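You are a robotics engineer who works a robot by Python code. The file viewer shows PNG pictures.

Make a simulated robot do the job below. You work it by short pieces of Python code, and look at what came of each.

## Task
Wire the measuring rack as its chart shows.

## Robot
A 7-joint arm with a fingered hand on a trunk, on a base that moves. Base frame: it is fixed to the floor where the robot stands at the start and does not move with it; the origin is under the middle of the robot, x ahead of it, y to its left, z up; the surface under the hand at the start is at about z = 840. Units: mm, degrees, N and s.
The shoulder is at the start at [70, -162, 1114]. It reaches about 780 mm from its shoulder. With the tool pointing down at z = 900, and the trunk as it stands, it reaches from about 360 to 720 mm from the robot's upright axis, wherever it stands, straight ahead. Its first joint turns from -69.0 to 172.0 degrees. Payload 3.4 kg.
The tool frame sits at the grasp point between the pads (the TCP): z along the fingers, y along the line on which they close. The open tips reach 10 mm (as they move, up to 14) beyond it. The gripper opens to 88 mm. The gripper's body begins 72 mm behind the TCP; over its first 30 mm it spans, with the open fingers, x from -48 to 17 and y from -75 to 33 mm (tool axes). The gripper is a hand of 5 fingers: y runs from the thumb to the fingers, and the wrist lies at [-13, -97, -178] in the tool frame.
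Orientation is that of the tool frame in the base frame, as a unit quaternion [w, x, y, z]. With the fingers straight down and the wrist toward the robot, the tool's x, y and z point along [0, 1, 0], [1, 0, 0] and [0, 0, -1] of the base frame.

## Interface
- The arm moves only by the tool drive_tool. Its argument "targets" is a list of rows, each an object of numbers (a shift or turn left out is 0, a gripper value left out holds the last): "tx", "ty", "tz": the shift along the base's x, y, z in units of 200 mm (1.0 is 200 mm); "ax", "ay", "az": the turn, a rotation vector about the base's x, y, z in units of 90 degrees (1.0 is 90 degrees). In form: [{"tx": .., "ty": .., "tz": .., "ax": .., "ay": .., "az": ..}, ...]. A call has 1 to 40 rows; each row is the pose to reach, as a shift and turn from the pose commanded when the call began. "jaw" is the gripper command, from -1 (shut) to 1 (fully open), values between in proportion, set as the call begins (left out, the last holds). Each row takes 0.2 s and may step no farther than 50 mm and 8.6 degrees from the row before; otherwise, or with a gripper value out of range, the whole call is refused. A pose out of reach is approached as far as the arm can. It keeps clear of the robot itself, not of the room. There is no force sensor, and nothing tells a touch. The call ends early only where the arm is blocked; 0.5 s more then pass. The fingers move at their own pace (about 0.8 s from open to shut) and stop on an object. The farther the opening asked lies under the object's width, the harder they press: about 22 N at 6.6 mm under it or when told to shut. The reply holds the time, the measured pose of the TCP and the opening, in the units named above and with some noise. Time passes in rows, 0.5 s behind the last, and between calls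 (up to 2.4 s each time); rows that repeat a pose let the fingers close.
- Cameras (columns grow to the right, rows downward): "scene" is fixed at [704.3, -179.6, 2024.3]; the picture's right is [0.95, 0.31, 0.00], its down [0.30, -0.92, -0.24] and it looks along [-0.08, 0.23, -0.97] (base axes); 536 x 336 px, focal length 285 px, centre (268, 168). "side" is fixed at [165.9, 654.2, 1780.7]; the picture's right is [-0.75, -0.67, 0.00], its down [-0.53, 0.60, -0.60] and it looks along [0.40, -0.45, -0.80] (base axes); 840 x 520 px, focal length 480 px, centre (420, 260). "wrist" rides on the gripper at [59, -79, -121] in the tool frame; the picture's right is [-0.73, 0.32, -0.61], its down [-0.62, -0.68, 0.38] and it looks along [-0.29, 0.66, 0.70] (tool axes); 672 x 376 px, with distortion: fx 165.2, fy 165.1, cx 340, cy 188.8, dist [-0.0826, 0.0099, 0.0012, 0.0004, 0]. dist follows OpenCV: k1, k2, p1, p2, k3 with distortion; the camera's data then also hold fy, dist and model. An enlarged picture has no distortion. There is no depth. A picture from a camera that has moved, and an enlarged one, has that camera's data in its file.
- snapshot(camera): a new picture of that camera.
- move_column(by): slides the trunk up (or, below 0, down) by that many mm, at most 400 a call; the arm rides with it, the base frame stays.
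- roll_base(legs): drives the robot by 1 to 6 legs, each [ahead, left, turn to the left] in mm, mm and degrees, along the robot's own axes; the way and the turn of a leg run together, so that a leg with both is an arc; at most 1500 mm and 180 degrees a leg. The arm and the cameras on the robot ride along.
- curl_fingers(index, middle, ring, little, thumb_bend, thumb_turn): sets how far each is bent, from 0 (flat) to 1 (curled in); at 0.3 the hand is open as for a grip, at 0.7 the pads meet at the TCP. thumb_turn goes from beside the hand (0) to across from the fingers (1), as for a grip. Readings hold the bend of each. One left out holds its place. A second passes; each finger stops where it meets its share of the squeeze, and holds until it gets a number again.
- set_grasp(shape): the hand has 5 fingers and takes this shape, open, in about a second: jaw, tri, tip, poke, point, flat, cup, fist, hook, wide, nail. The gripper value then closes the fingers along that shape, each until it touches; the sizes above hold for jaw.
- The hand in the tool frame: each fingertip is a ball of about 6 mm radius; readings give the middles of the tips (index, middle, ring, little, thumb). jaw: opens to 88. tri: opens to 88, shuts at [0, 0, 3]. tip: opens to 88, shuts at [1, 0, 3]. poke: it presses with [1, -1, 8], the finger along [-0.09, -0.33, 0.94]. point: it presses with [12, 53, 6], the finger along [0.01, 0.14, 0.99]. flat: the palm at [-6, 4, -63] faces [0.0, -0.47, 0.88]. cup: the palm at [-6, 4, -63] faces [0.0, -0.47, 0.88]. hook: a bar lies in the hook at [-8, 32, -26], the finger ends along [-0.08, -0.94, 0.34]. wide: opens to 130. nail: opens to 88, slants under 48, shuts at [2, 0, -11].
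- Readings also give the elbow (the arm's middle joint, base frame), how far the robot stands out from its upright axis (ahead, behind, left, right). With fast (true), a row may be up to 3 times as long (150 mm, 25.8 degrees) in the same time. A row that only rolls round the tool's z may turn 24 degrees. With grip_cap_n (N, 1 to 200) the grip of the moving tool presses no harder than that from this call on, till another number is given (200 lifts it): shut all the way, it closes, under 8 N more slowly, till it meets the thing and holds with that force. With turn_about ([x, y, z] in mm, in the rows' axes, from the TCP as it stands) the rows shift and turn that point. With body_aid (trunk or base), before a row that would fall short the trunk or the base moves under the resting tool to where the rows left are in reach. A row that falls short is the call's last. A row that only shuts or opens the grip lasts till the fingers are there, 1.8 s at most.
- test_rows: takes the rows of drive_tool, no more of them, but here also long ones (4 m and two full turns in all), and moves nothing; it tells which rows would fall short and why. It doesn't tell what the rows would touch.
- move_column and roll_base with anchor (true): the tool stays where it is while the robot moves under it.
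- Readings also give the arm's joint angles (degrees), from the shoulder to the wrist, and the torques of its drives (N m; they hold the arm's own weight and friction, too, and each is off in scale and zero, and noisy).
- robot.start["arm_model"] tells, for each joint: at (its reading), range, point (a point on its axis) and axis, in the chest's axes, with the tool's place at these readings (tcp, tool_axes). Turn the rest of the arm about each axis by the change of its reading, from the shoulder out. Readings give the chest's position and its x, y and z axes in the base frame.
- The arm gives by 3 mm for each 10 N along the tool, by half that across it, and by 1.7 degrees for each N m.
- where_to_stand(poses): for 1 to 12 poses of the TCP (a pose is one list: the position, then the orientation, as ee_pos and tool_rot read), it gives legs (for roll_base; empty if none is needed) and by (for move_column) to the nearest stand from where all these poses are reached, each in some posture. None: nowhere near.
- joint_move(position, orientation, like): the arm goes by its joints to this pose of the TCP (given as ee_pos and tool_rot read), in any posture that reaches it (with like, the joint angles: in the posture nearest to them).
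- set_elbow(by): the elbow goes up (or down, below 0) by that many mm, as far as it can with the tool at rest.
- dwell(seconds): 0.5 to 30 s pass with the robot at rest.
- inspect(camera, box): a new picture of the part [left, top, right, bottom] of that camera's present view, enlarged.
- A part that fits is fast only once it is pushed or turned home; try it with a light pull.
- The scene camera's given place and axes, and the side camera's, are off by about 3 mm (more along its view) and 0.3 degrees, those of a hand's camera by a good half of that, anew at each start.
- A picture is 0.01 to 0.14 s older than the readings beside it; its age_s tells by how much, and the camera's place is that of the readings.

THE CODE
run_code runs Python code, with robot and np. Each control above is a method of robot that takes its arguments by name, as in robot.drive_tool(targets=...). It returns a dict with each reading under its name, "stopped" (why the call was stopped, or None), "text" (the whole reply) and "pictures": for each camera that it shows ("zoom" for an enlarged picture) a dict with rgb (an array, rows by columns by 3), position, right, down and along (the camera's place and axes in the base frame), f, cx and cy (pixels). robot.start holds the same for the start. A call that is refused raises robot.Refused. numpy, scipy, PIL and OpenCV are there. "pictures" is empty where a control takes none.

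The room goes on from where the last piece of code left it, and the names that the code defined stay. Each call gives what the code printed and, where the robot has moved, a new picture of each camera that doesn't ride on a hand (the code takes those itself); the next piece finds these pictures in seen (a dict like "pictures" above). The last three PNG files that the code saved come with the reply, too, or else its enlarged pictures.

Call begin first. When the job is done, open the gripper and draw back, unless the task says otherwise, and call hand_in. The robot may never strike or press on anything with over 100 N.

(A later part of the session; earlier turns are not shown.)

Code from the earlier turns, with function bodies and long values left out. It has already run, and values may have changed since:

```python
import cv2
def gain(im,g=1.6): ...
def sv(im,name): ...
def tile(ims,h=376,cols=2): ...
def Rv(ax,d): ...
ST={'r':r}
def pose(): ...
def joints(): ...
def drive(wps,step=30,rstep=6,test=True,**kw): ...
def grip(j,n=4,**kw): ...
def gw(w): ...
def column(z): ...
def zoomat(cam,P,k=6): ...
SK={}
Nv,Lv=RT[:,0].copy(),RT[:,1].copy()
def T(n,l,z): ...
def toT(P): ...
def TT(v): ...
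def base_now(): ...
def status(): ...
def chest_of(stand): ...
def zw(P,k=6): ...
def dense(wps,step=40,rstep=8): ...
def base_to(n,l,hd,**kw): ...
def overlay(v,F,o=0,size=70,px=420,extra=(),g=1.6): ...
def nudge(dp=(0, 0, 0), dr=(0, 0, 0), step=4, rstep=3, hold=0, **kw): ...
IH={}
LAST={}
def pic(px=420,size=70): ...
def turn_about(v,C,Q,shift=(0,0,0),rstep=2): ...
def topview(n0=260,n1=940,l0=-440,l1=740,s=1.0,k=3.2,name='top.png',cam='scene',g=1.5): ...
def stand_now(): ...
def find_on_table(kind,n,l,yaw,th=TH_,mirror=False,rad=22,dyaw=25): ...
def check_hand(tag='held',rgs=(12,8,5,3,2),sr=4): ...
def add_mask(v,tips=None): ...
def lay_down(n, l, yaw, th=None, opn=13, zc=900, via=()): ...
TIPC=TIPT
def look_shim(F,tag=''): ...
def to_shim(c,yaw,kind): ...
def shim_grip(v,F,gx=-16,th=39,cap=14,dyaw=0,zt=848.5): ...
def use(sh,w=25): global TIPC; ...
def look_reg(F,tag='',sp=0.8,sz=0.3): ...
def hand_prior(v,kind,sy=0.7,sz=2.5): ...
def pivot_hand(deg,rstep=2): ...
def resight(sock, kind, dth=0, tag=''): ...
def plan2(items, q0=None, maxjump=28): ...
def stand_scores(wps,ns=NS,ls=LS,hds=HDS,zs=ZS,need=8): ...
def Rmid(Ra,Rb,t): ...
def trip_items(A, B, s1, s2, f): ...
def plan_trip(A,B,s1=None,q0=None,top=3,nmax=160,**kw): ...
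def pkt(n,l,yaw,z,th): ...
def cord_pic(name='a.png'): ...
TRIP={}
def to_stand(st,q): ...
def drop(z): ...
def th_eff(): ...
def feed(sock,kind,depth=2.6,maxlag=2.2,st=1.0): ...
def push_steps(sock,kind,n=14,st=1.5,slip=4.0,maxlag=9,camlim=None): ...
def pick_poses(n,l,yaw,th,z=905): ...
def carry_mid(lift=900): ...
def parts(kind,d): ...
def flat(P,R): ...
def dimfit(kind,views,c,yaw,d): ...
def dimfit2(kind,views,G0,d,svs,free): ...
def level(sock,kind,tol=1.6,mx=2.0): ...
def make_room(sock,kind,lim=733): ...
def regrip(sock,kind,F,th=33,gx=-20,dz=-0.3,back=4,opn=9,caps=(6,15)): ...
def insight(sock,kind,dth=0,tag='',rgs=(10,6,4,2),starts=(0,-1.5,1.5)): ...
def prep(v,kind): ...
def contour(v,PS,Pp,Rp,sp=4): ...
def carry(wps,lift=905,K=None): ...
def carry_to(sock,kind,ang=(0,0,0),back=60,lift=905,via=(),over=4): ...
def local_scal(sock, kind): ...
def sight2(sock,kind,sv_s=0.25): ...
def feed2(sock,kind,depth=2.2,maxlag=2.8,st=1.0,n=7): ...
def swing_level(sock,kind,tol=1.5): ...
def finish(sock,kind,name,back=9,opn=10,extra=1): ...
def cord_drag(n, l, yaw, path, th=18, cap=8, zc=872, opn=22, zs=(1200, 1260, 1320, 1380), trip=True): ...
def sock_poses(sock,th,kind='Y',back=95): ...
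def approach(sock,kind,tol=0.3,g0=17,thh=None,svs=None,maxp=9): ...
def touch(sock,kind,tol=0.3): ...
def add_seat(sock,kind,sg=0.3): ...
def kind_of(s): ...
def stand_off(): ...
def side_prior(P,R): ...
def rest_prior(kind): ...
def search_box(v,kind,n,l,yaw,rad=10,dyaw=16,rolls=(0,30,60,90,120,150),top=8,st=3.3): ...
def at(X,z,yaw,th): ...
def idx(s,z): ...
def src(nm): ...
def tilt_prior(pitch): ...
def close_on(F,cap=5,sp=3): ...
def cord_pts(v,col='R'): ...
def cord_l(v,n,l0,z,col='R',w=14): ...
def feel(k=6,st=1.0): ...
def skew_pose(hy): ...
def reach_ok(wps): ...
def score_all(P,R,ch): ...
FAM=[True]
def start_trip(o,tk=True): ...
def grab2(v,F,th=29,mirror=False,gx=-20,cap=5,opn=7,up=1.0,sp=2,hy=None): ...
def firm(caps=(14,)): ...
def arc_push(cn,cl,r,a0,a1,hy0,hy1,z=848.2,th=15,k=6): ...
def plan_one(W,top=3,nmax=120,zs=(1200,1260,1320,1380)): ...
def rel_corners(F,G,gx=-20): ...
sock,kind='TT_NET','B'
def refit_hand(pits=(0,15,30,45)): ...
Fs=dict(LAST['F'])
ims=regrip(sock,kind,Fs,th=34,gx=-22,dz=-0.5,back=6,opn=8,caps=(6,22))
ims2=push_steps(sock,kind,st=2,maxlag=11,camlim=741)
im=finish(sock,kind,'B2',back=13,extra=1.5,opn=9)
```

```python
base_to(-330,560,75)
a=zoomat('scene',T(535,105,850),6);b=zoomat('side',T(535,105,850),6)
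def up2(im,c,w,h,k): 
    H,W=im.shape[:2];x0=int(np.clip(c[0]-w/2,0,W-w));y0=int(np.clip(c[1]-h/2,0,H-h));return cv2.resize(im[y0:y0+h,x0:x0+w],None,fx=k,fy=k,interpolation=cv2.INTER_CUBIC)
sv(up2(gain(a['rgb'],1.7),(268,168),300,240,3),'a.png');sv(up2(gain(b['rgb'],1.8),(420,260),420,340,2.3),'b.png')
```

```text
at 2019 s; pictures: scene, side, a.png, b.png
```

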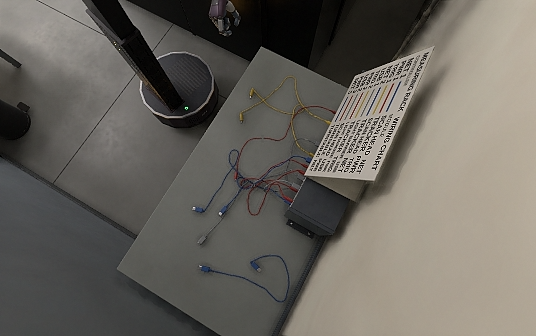

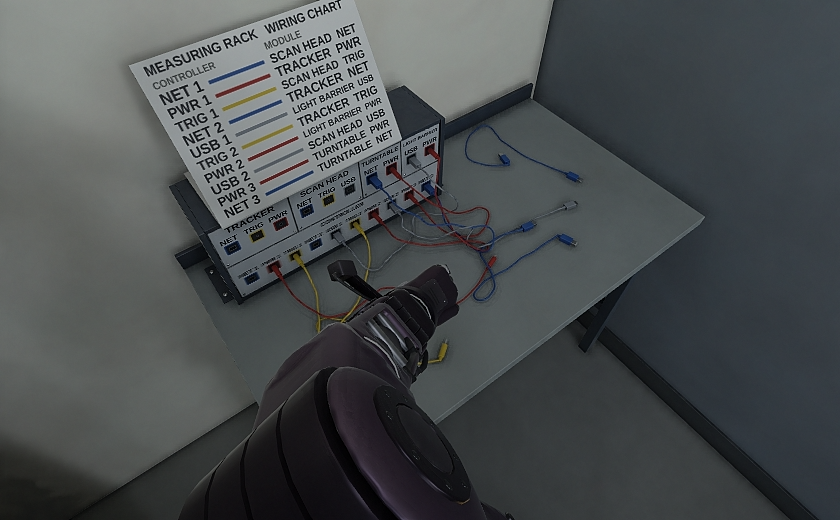

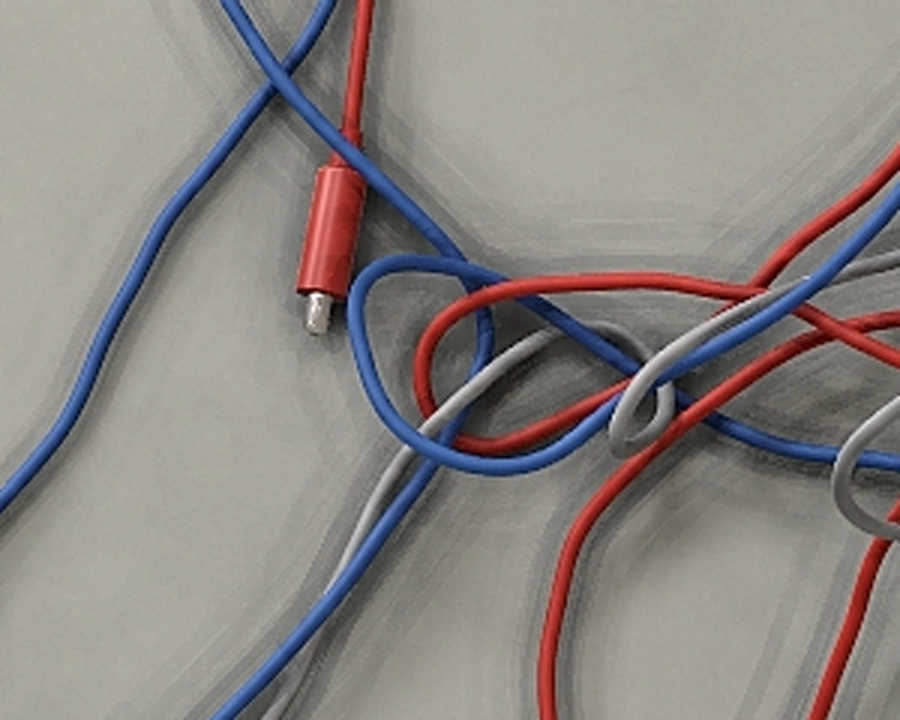

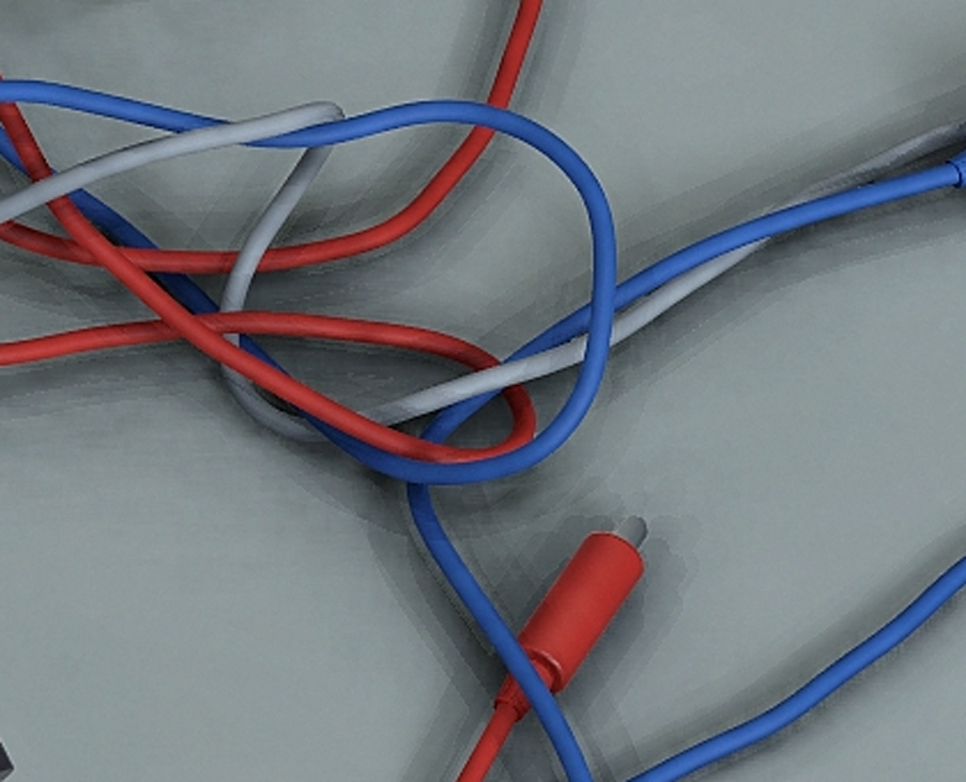

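```python
th=17
W1=[pkt(430,-90,10,960,th),pkt(425,-83,10,847,th),pkt(425,-83,10,872,th),pkt(440,-100,112,872,th),pkt(440,-100,112,847,th),pkt(440,-100,112,900,th)]
W2=[pkt(517,-35,83,900,th),pkt(517,-35,83,847,th),pkt(517,-35,83,872,th),pkt(575,-25,105,872,th),pkt(575,-25,105,847,th)]
o=plan_one(W1,top=4);o2=plan_one(W1+W2,top=4)
```

```text
22.8 [ -80    0   75 1380] [-7, 94, -76, 111, 40, -58, -144] [-42, 77, -66, 77, -72, -56, -140]
19.3 [ -80   60   75 1380] [10, 94, -104, 108, 31, -49, -137] [-42, 71, -74, 65, -77, -62, -130]
19.0 [ -80 -100   90 1380] [-18, 94, -68, 109, 51, -51, -139] [-47, 75, -63, 82, -59, -59, -141]
19.1 [ -80  120   60 1380] [-3, 94, -79, 108, 30, -55, -153] [-10, 76, -104, 61, -83, -60, -129]
16.1 [ -20  120   60 1380] [-40, 93, -50, 117, 22, -63, -139] [15, 64, -127, 42, -76, -47, -114]
15.8 [ -80  120   60 1200] [-9, 131, -78, 131, 36, -41, -152] [-43, 102, -56, 71, -91, -42, -109]
15.5 [  40  240   40 1380] [25, 93, -112, 117, 8, -65, -153] [26, 62, -131, 41, -93, -47, -116]
15.5 [  95  365   20 1200] [-11, 131, -76, 131, -2, -41, -153] [-50, 104, -25, 74, -133, -37, -107]
at 2019 s; pictures: none, as the robot has not moved
```

```python
use('nail',27);start_trip(o)
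v,F=find_on_table('B',425,-83,-169,th=17,mirror=True,rad=14);sv(overlay(v,F),'a.png');print(reach_ok(W1[1:]));status()
```

```text
trip [ -80    0   75 1380] [ -80    0   75 1380] 23
t 2032.9 tcp [436.3 -92.4 944.7] grip 26.6 q [-15, 93, -69, 111, 40, -57, -144] base [-80.  -4.  75.] chest 1378 elbow [ 399.  -47. 1366.]
found 0.93 [414.01 -86.44 846.11] [-162.5    0.3   -0.5] [(197, 201, 0.14)]
True
t 2034.2 tcp [ 398.8 -100.8  884.1] grip 26.6 q [-15, 80, -69, 104, 32, -62, -140] base [-80.  -4.  75.] chest 1378 elbow [ 380.  -64. 1300.]
at 2034 s; pictures: scene, side, a.png
```

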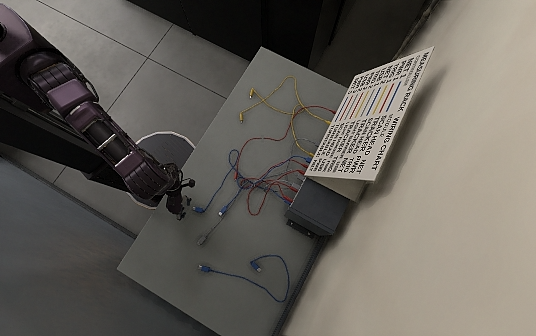

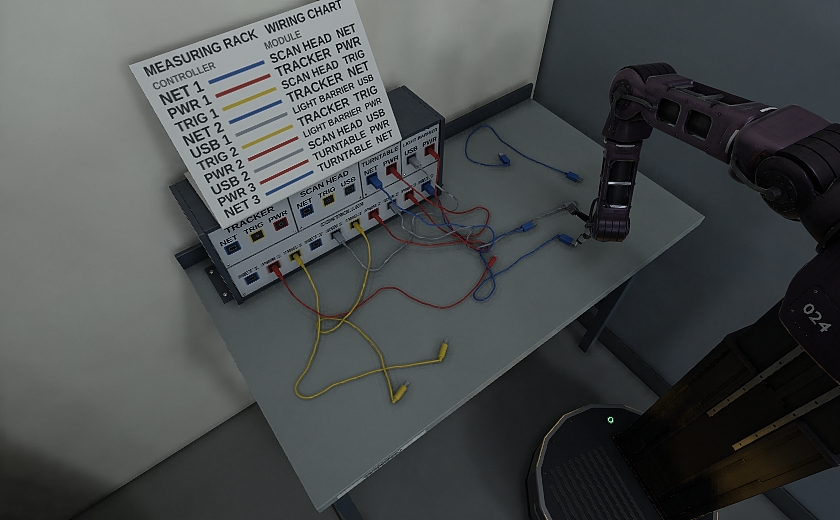

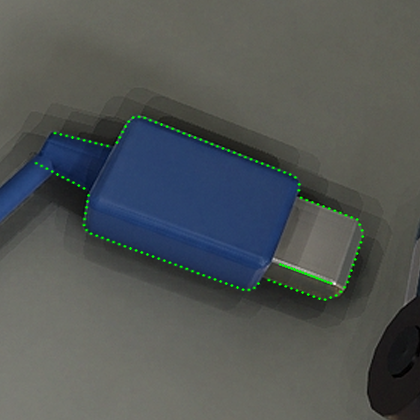

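```python
ims=grab2(v,F,th=17,mirror=True,gx=-14,up=0.5);ims.append(firm((10,)))
drive([pkt(428,-83,20,868,17),pkt(440,-98,115,868,17)],step=8,rstep=4)
IH['a2'],IH['B2']=IH['a'],IH['B'];v,F=check_hand('moved',sr=8);status()
lay_down(440,-98,115,th=17,opn=9,zc=862);nudge([0,0,20],step=15)
v=add_mask(zw(T(450,-95,845),3));FB1l=search_box(v,'B',443,-99,-75,rad=10,dyaw=24,rolls=(0,))
sv(tile([overlay(v,FB1l),gain(zw(T(490,-30,845),1.8)['rgb'],1.8)]),'a.png')
print(reach_ok(W2),plan2([(P,R,chest_of(stand_now())) for P,R in dense([pose()]+W2)],joints())[0]);o2=plan_one([pkt(500,-50,83,960,17)]+W2)
```

```text
over axis from tips [14.1 -0.6 -4.2] plug [415.9 -87.1 846.6] [-162.2    0.1   -0.1] dyaw 0.1 w 22.7 [(72, 192, 0.1)]
at axis from tips [14.  -0.6 -2.1] plug [414.2 -85.8 846.4] [-162.    -2.8   -0. ] dyaw 0.2 w 22.7 [(68, 193, 0.17)]
shut axis from tips [13.9 -0.6 -0.8] plug [415.6 -85.9 846. ] [-162.2    0.1    0.5] dyaw 0.2 w 12.7 [(60, 192, 0.09)]
held axis from tips [13.8 -0.7 -1.1] plug [414.4 -84.8 855.3] [-161.8   -0.1    0.7] dyaw 0.5 w 12.4 [(59, 192, 0.18)]
cap10 axis from tips [13.7 -0.9 -1.2] plug [414.6 -84.6 855.1] [-161.1   -1.     0.4] dyaw 1.2 w 11.7 [(60, 192, 0.15)]
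moved axis from tips [13.8 -0.9 -1.4] plug [ 446.6 -111.9  868.1] [-62.5   0.5  -0.3] dyaw 2.3 w 11.7 [(66, 192, 0.1)]
t 2050.0 tcp [440.3 -96.  858. ] grip 11.7 q [-25, 72, -85, 69, -72, -58, -138] base [-80.  -4.  75.] chest 1378 elbow [ 357.  -95. 1266.]
found [ 440.9 -112.1  846.7] [-83.2  -0.3   3.6] [(83, 195, 0.07)]
True 10.005741950647403
32.6 [ -80 -100   90 1260] [-10, 115, -99, 115, -35, -48, -130] [-26, 90, -81, 71, -63, -41, -115]
36.9 [  95  365    0 1260] [-29, 69, 19, 101, 80, -43, 11] [31, 59, -49, 58, 115, -42, -43]
36.4 [  40  365    0 1200] [5, 85, -16, 95, 91, -39, 16] [54, 59, -72, 52, 123, -45, -41]
at 2056 s; pictures: scene, side, a.png
```

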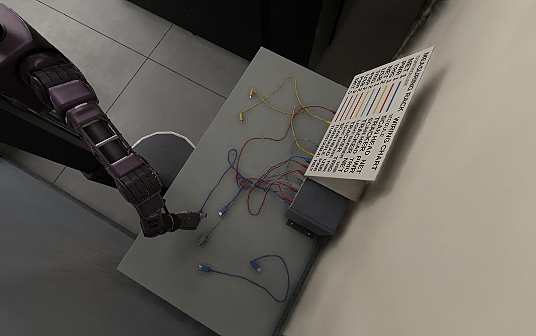

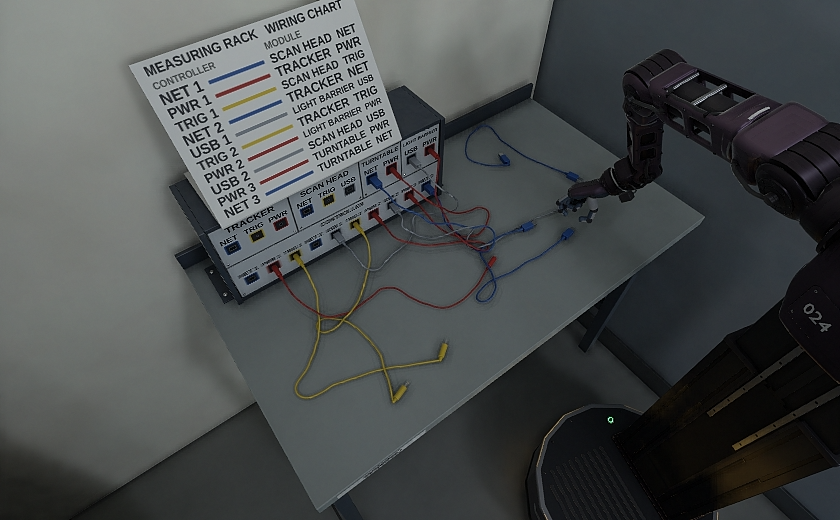

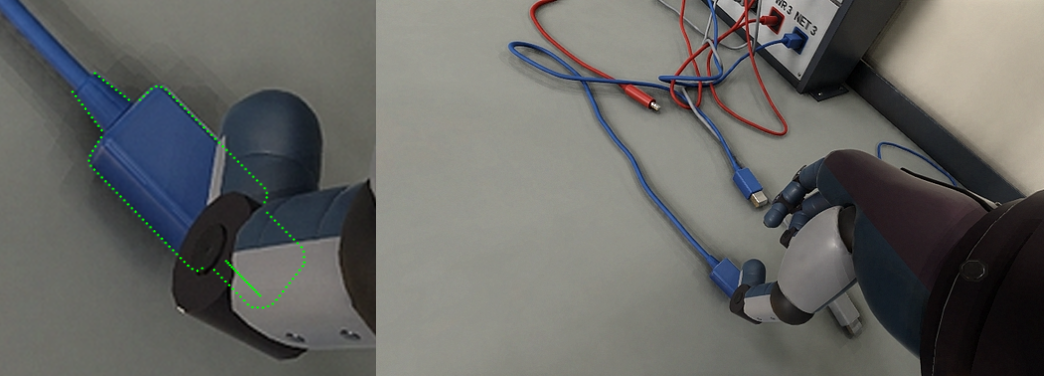

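```python
start_trip(o2)
v,F=find_on_table('B',517,-35,-97,th=17,mirror=True,rad=14);print(reach_ok(W2[1:]));status()
sv(tile([overlay(v,F),gain(zw(T(520,10,845),2.5)['rgb'],1.8)]),'a.png')
```

```text
trip [ -80 -100   90 1260] [ -80 -100   90 1260] 33
t 2064.6 tcp [499.7 -44.2 950.8] grip 26.1 q [-12, 114, -98, 115, -36, -49, -128] base [-85. -97.  91.] chest 1263 elbow [ 370.   -6. 1366.]
found 0.93 [516.07 -47.79 845.82] [-98.1   0.4   0.4] [(198, 200, 0.11)]
True
t 2065.9 tcp [526.6 -65.1 882.8] grip 26.1 q [-12, 101, -99, 100, -35, -48, -126] base [-85. -97.  91.] chest 1263 elbow [ 387.  -27. 1291.]
at 2066 s; pictures: scene, side, a.png
```

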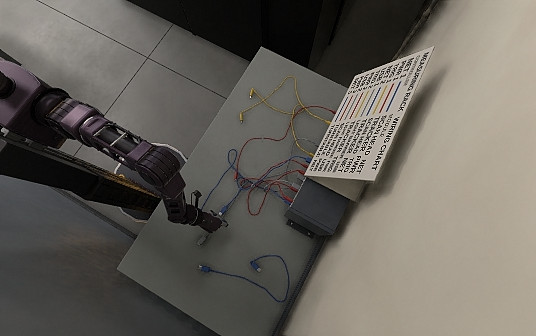

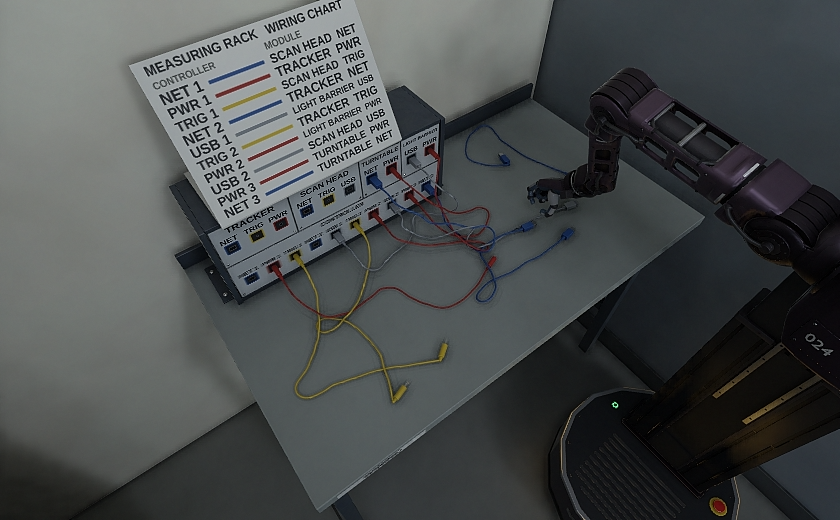

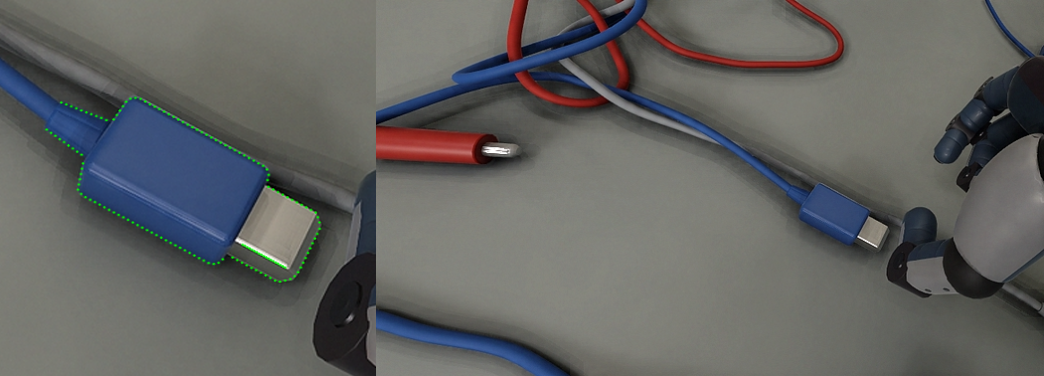

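```python
ims=grab2(v,F,th=17,mirror=True,gx=-14,up=2.8,cap=5);ims.append(firm((8,)))
drive([pkt(518,-33,83,872,17),pkt(570,-25,102,872,17)],step=8,rstep=4)
IH['a2'],IH['B2']=IH['a'],IH['B'];v,F=check_hand('moved',sr=8);ims.append(gain(zw(T(540,20,845),2.2)['rgb'],1.8))
drive([pkt(570,-25,102,855,17)],step=6);drive([pkt(570,-25,102,849.6,17)],step=2);grip(gw(26),n=4,grip_cap_n=200);nudge([0,0,50],step=10)
ims.append(gain(zw(T(540,20,845),2.2)['rgb'],1.8));sv(tile(ims[1:]),'a.png')
```

```text
over axis from tips [13.5  0.9 -6.7] plug [515.5 -49.5 846.4] [-98.6   0.9  -0.2] dyaw -0.4 w 23.6 [(84, 192, 0.16)]
at axis from tips [14.  -0.1 -3.5] plug [515.7 -48.1 846.2] [-98.8   1.2  -0.2] dyaw -0.6 w 23.6 [(72, 192, 0.11)]
shut axis from tips [13.6 -1.4 -3.6] plug [513.4 -47.2 846.6] [-99.5  -0.2  -2.2] dyaw -1.4 w 10.3 [(69, 193, 0.21)]
held axis from tips [13.4 -1.  -3.2] plug [513.2 -47.3 856.9] [-99.4   0.4  -4.1] dyaw -1.2 w 10.1 [(70, 192, 0.14)]
cap8 axis from tips [13.2 -1.1 -3.5] plug [512.7 -47.  856.3] [-100.9   -0.    -6.3] dyaw -2.8 w 8.7 [(72, 192, 0.17)]
moved axis from tips [13.1 -1.2 -3.4] plug [570.5 -38.8 868.2] [-80.2   0.9  -5.8] dyaw -1.9 w 8.7 [(72, 192, 0.14)]
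at 2082 s; pictures: scene, side, a.png
```

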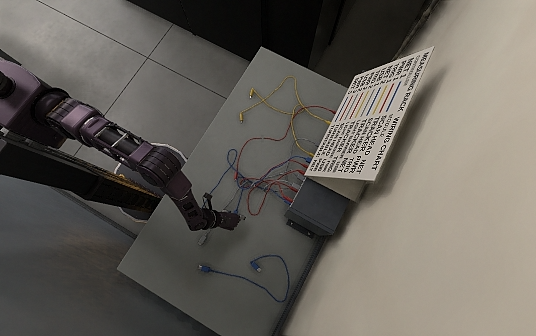

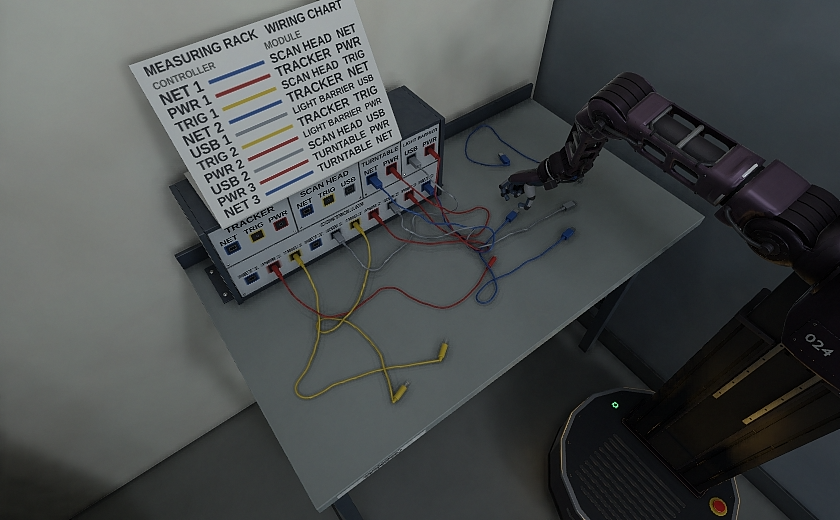

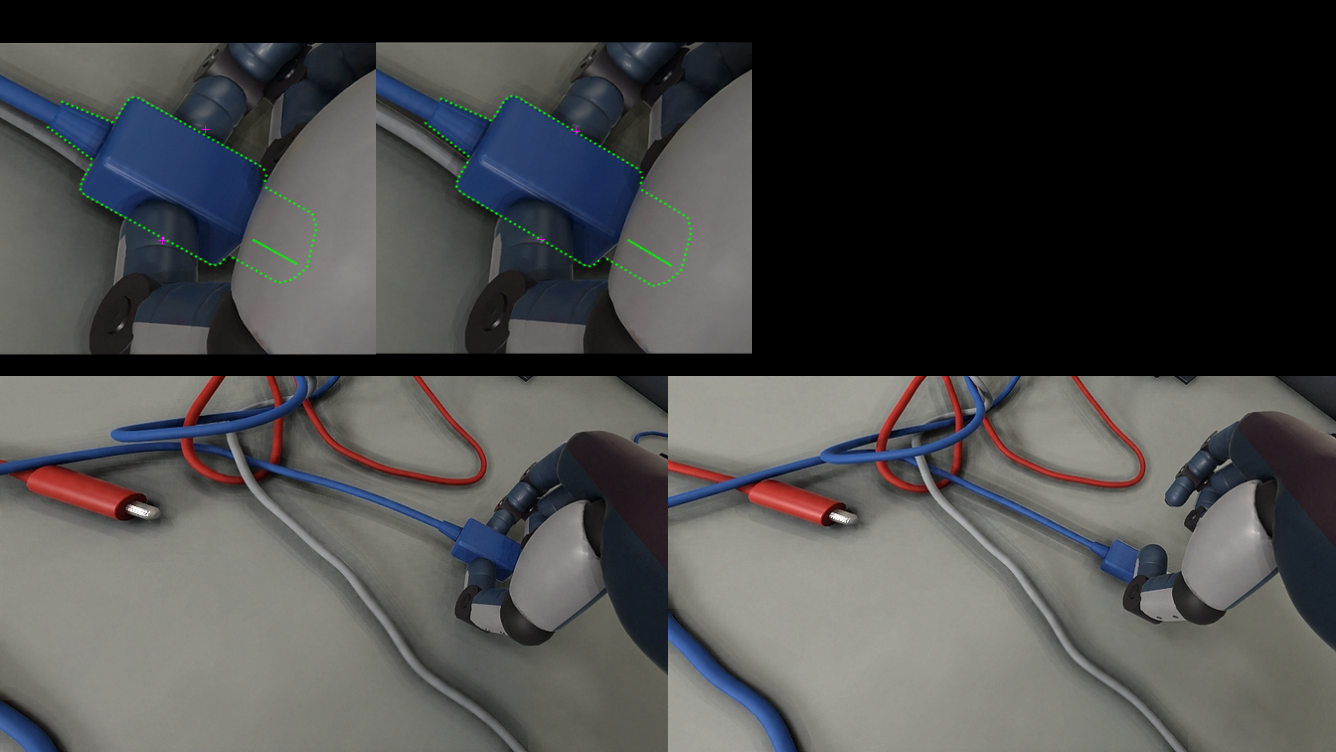

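```python
FAM[0]=True
for hy in (-83,):
    A=[pkt(430,-100,hy,960,26),pkt(438.5,-92,hy,890,28),pkt(438.5,-92,hy,847,28),pkt(438.5,-92,hy,885,28),pkt(430,-50,-55,960,35)]
    for hy2,t4 in ((0,90),(-20,75),(20,90)):
        B=[pkt(420,60,-30,1100,55),pkt(400,150,hy2,1300,t4-10),pkt(390,170,hy2,1560,t4)]
        print(hy2,t4);o=plan_trip(A,B,nmax=60,zs=(1320,1380,1440),ns=(95,40,-20,-80,-160,-240,-320))
        if o and o[0][1]>18: break
```

```text
0 90
10.1 [ -20  -50   90 1380] [-240  300   90 1380] via [ 647. -295. 1092.] [22, 91, -116, 83, 150, -49, -152] [-50, 137, -134, 114, -31, -42, 0]
9.3 [ -20   60   75 1380] [-240  420   75 1380] via [ 647. -305. 1092.] [-45, 92, -45, 84, 134, -49, -149] [-50, 136, -132, 109, -30, -52, 1]
8.4 [ -20  240   60 1320] [-240  540   60 1320] via [ 647. -245. 1092.] [28, 100, -114, 79, 121, -57, -162] [-44, 137, -136, 90, -40, -53, 12]
-20 75
6.9 [ -20 -100  110 1320] [-240  120  110 1320] via [ 647. -165. 1092.] [-3, 93, -122, 84, 16, 53, -8] [-40, 139, -140, 81, 11, 37, -56]
7.7 [ -80   60   75 1320] [-320  420   75 1320] via [ 667. -305. 1092.] [37, 99, -114, 77, -52, 67, 28] [-41, 135, -138, 65, -123, -32, 86]
7.0 [ -20  240   60 1320] [-240  600   60 1320] via [ 647. -305. 1092.] [11, 99, -101, 79, -54, 54, 16] [56, 138, -44, 69, -138, 73, -44]
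20 90
8.5 [  40  365   40 1320] [-160  718   40 1320] via [ 627. -298. 1092.] [-43, 101, -47, 77, -61, 51, 12] [70, 130, -42, 55, -73, 37, -111]
7.4 [ -20  240   60 1320] [-240  540   60 1320] via [ 647. -245. 1092.] [28, 100, -114, 79, 121, -57, -162] [-22, 138, -140, 81, -44, -68, -1]
7.0 [ -80   60   75 1320] [-320  300   75 1320] via [ 667. -185. 1092.] [37, 99, -114, 77, 128, -67, -152] [-55, 140, -134, 94, -38, -58, 18]
at 2082 s; pictures: none, as the robot has not moved
```

```python
hy=-83
A=[pkt(430,-100,hy,960,26),pkt(438.5,-92,hy,890,28),pkt(438.5,-92,hy,847,28),pkt(438.5,-92,hy,885,28),pkt(430,-50,-60,950,32)]
best=[]
for hy2,t4 in ((0,70),(-30,60),(0,50),(-50,50)):
    B=[pkt(425,40,-45,1050,40),pkt(400,150,hy2,1200,t4-10),pkt(395,170,hy2,1290,t4)]
    print(hy2,t4);o=plan_trip(A,B,nmax=50,zs=(1140,1200),ns=(95,40,-20,-80,-160,-240,-320),top=2)
    if o: best.append((o[0][1],hy2,t4,o))
```

```text
0 70
16.5 [ -20  365   40 1140] [-240  540   40 1140] via [ 649. -140. 1041.] [-34, 127, -67, 79, -32, 60, -15] [47, 130, -41, 98, -130, 65, -30]
15.6 [ -20  420   40 1140] [-240  540   40 1140] via [ 649.  -85. 1041.] [-41, 120, -72, 64, -21, 61, -29] [47, 130, -41, 98, -130, 65, -30]
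-30 60
15.2 [ -20  -50  110 1140] [-240   60  110 1140] via [ 649.  -75. 1041.] [-20, 111, -129, 99, 21, 63, -33] [-51, 131, -132, 70, 18, 64, -54]
15.2 [ -20 -100  110 1140] [-240   60  110 1140] via [ 649. -125. 1041.] [-3, 123, -123, 100, -1, 62, -7] [-51, 131, -132, 70, 18, 64, -54]
0 50
12.5 [ -20 -100  110 1200] [-240  120  110 1200] via [ 649. -185. 1041.] [-5, 113, -121, 98, 7, 57, -9] [-46, 134, -135, 99, 65, 35, -123]
9.9 [ -80    0   90 1200] [-240  300   90 1200] via [ 510. -159.  990.] [-25, 114, -95, 88, -2, 60, -7] [-50, 133, -136, 104, 96, 47, -158]
-50 50
17.4 [ -80   60   90 1200] [-240  300   90 1200] via [ 510. -129.  990.] [-14, 110, -112, 84, -1, 59, -15] [-46, 130, -126, 71, 15, 64, -55]
17.4 [ -20   60   90 1200] [-240  300   90 1200] via [ 649. -205. 1041.] [-24, 113, -106, 101, 5, 46, -21] [-46, 130, -126, 71, 15, 64, -55]
at 2082 s; pictures: none, as the robot has not moved
```

```python
o=best[-1][3];use('nail',27);start_trip(o)
v,F=find_on_table('B',439,-97,-83,th=28,rad=12)
ims=grab2(v,F,th=29,gx=-20.5,up=0.4);ims.append(firm((16,)));sv(tile(ims),'a.png');print(th_eff());status()
```

```text
trip [ -80   60   90 1200] [-240  300   90 1200] 17
t 2094.1 tcp [ 435.  -100.   947.5] grip 26.9 q [-15, 110, -111, 84, 0, 58, -16] base [-79.  60.  90.] chest 1200 elbow [ 383.  144. 1282.]
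found 0.88 [ 440.7  -112.32  844.76] [-84.3  -2.4   1. ] [(189, 198, 0.1)]
over axis from tips [20.  -0.1 -4. ] plug [ 440.7 -112.9  846.1] [-83.7  -0.6   0.9] dyaw 0.6 w 23.7 [(124, 192, 0.14)]
at axis from tips [20.5  0.2 -1.5] plug [ 441.2 -112.5  846.4] [-83.7   0.    0.8] dyaw 0.1 w 23.7 [(115, 193, 0.1)]
shut axis from tips [21.2  0.1 -0.6] plug [ 441.6 -112.9  847. ] [-83.    1.2   1.7] dyaw 0.7 w 12.8 [(121, 194, 0.19)]
held axis from tips [21.1  0.3 -0.5] plug [ 441.2 -112.4  856. ] [-84.3   0.4   2.4] dyaw -0.5 w 12.3 [(115, 192, 0.24)]
cap16 axis from tips [21.   0.5 -0.6] plug [ 441.9 -112.3  855.9] [-83.4   0.6   2.3] dyaw 0.3 w 11.5 [(119, 193, 0.24)]
28.653678564284636
t 2103.9 tcp [438.1 -95.5 844.8] grip 11.5 q [-19, 94, -100, 72, -4, 56, -3] base [-79.  60.  90.] chest 1200 elbow [ 393.  124. 1198.]
at 2104 s; pictures: scene, side, a.png
```

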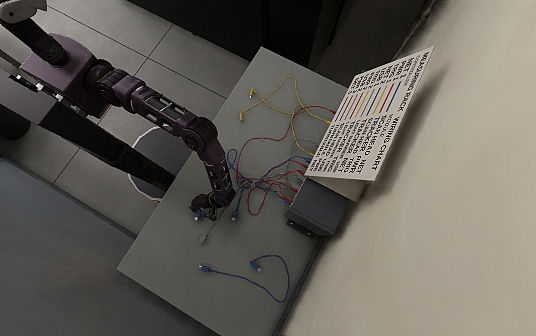

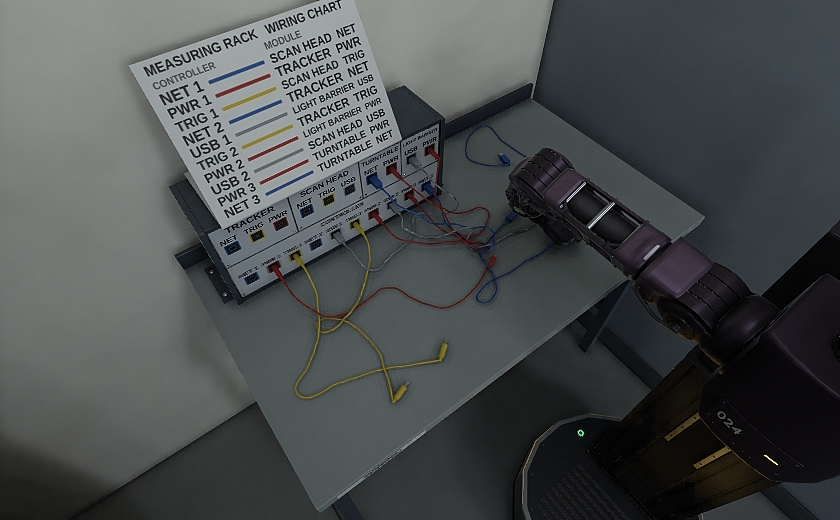

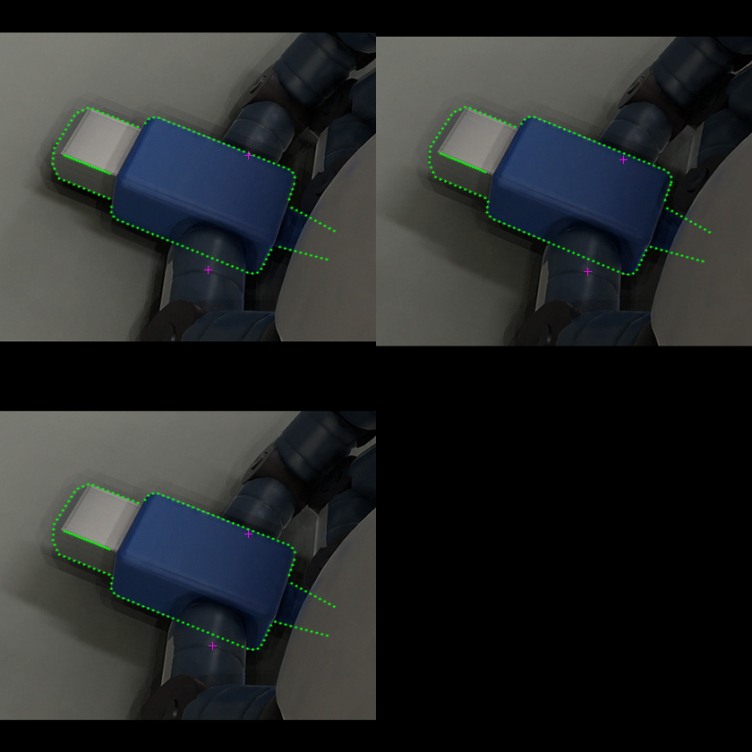

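```python
TRIP['s2']=(-200,240,90,1200)
carry([pkt(430,-50,-65,960,32),pkt(415,40,-50,1060,40),pkt(400,110,-50,1160,42)],lift=890);status()
v,F=refit_hand((0,15,30));print(th_eff())
sv(gain(zoomat('side',T(470,110,950),3)['rgb'],1.7),'a.png');sv(gain(zoomat('scene',T(500,100,860),4)['rgb'],1.7),'b.png')
```

```text
t 2118.4 tcp [ 404.6  105.8 1151.8] grip 11.4 q [-24, 138, -104, 92, -27, 51, -20] base [-197.  236.   91.] chest 1202 elbow [ 191.  388. 1395.]
refit axis from tips [21.2  0.6 -0.1] plug [ 413.4   96.3 1165.3] [-52.4  14.9   6. ] dyaw -2.4 w 11.4 [(111, 192, 0.3)]
27.28703215581951
at 2118 s; pictures: scene, side, a.png, b.png
```

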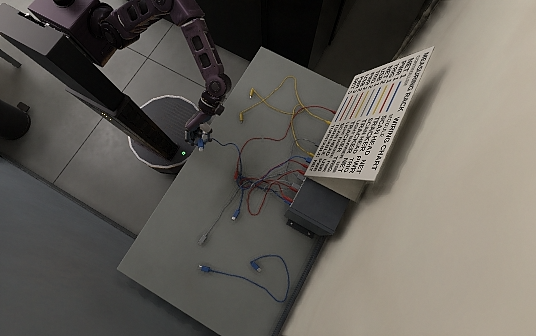

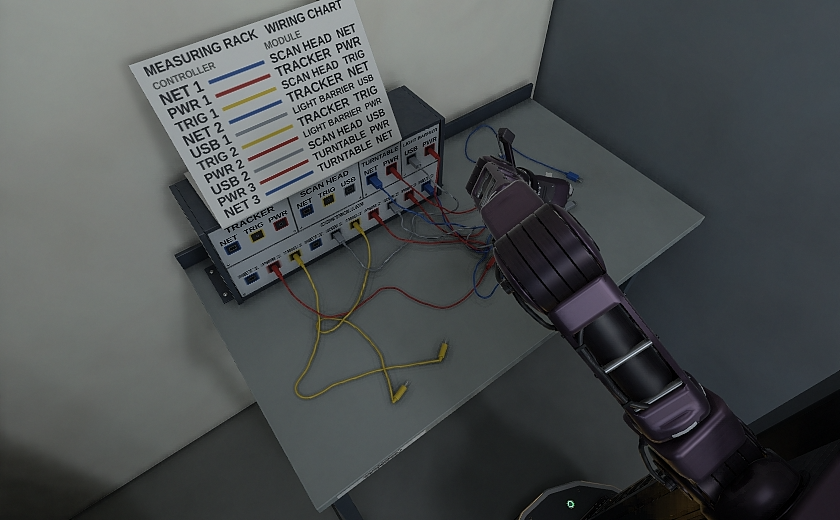

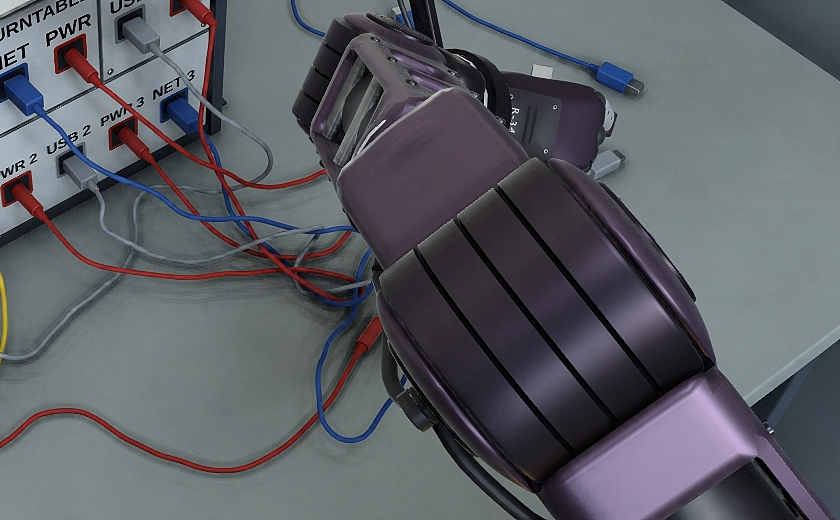

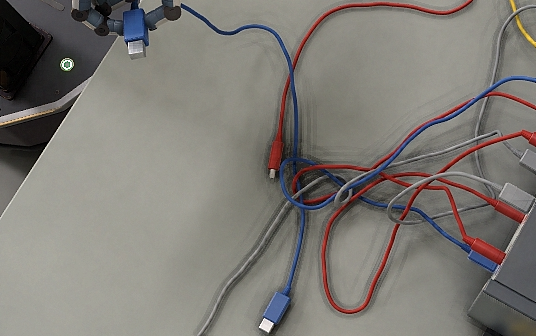

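```python
def haul(dn,dl,dz):
    n,l,hd=base_now()
    if dz: column(ST['r']['chest position'][2]+dz)
    if dn or dl: base_to(n+dn,l+dl,hd)
    p,R=pose();print(toT(p+R@TIPC).round(),ST['r']['grip_width'])
    return gain(zoomat('scene',T(520,110,870),5)['rgb'],1.7)
ims=[haul(10,140,70),haul(10,80,55),haul(0,45,25)]
sv(tile(ims),'a.png');v,F=refit_hand((0,15,30))
```

```text
[ 412.  251. 1230.] 11.5
[ 423.  332. 1285.] 10.9
[ 421.  377. 1311.] 11.6
refit axis from tips [21.2  0.5 -0.3] plug [ 432.1  363.5 1319.5] [-51.6  24.5   6. ] dyaw -1.5 w 11.6 [(115, 187, 0.29)]
at 2127 s; pictures: scene, side, a.png
```

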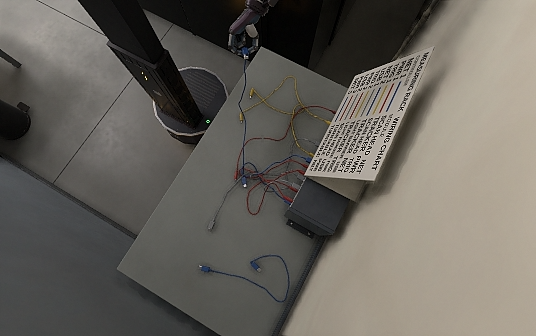

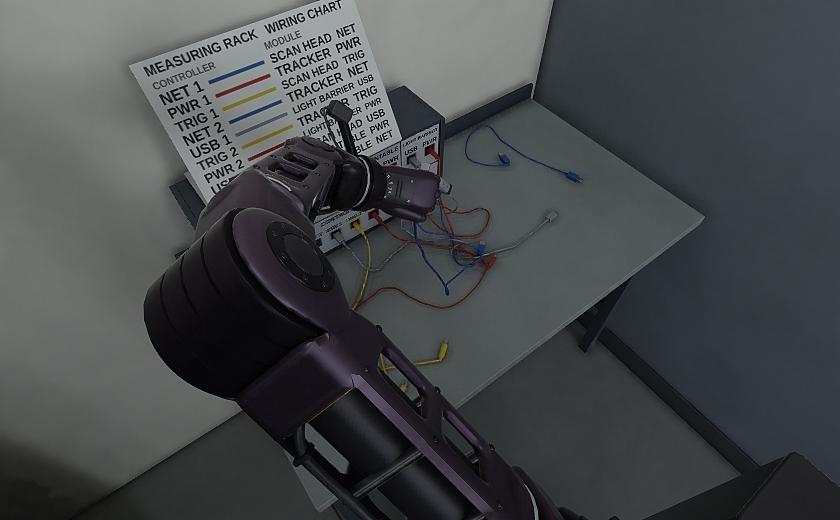

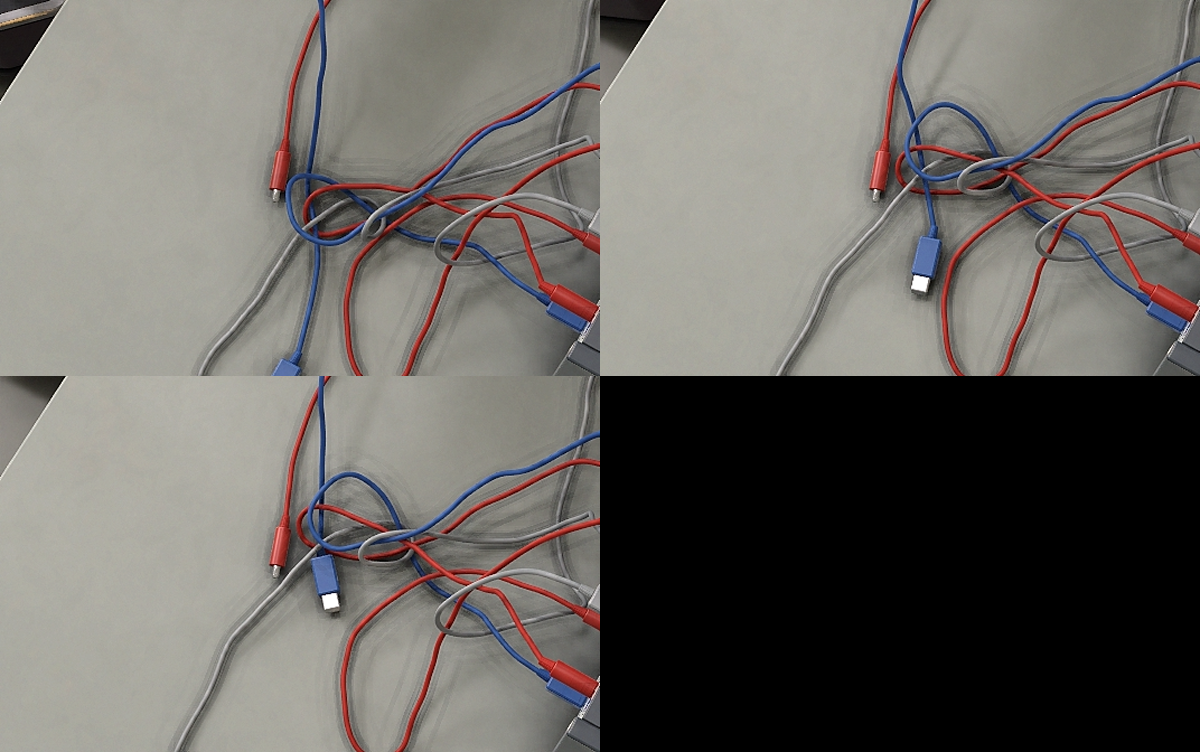

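```python
ims=[haul(0,10,22),haul(0,10,22),haul(0,10,22)]
ims.append(cv2.resize(gain(zoomat('side',T(520,140,880),5)['rgb'],1.7),None,fx=0.72,fy=0.72))
sv(tile(ims),'a.png');v,F=refit_hand((0,15,30))
```

```text
[ 421.  385. 1333.] 11.6
[ 421.  395. 1355.] 11.6
[ 421.  405. 1377.] 11.3
refit axis from tips [21.   0.3 -0.5] plug [ 432.5  389.3 1384.7] [-50.7  27.8   5.1] dyaw -0.7 w 11.3 [(122, 189, 0.16)]
at 2135 s; pictures: scene, side, a.png
```

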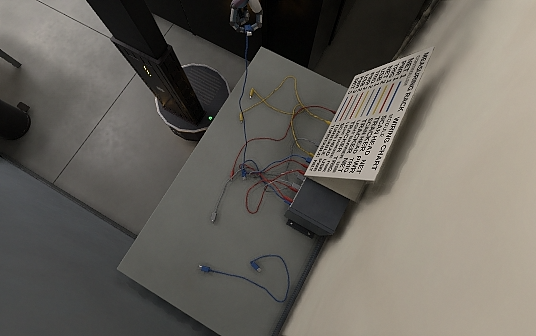

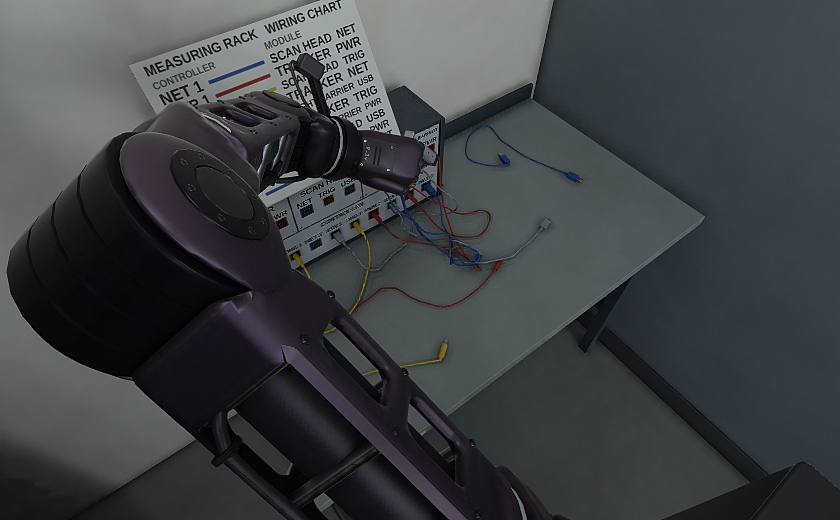

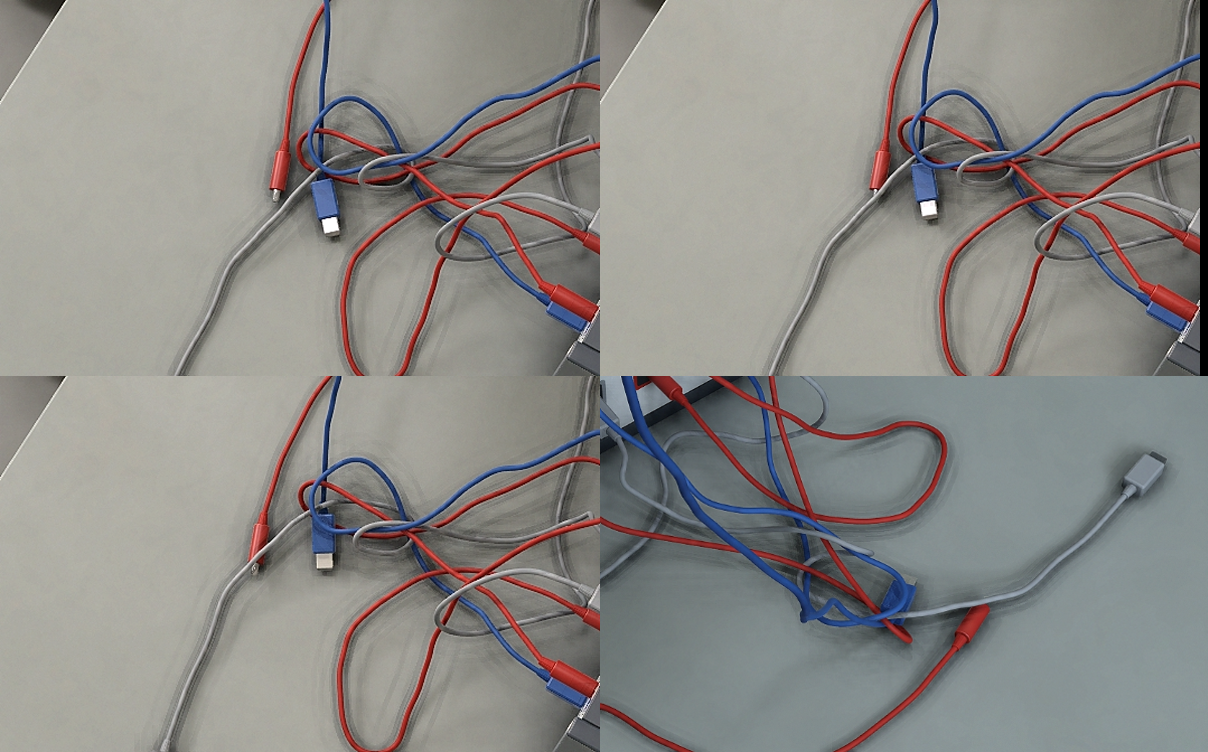

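```python
def knot_pics(z=900,l=150,n=510):
    return [gain(zoomat('scene',T(n,l,z),5)['rgb'],1.7),cv2.resize(gain(zoomat('side',T(n,l,z),5)['rgb'],1.7),None,fx=0.72,fy=0.72)]
haul(0,10,25);ims=knot_pics()
p,R=pose();t=toT(p+R@TIPC);drive([pkt(t[0],t[1],-50,t[2]+40,50)],step=8);status();ims+=knot_pics(920)
sv(tile(ims),'a.png');v,F=refit_hand((0,15,30))
```

```text
[ 421.  414. 1400.] 11.3
t 2139.0 tcp [ 425.6  406.1 1432.7] grip 11.3 q [-29, 141, -105, 94, -28, 49, -16] base [-178.  539.   90.] chest 1437 elbow [ 200.  712. 1639.]
refit axis from tips [20.9  0.3 -0.5] plug [ 432.9  399.7 1453. ] [-50.6  37.4   4.5] dyaw -0.6 w 11.3 [(109, 187, 0.2)]
at 2140 s; pictures: scene, side, a.png
```

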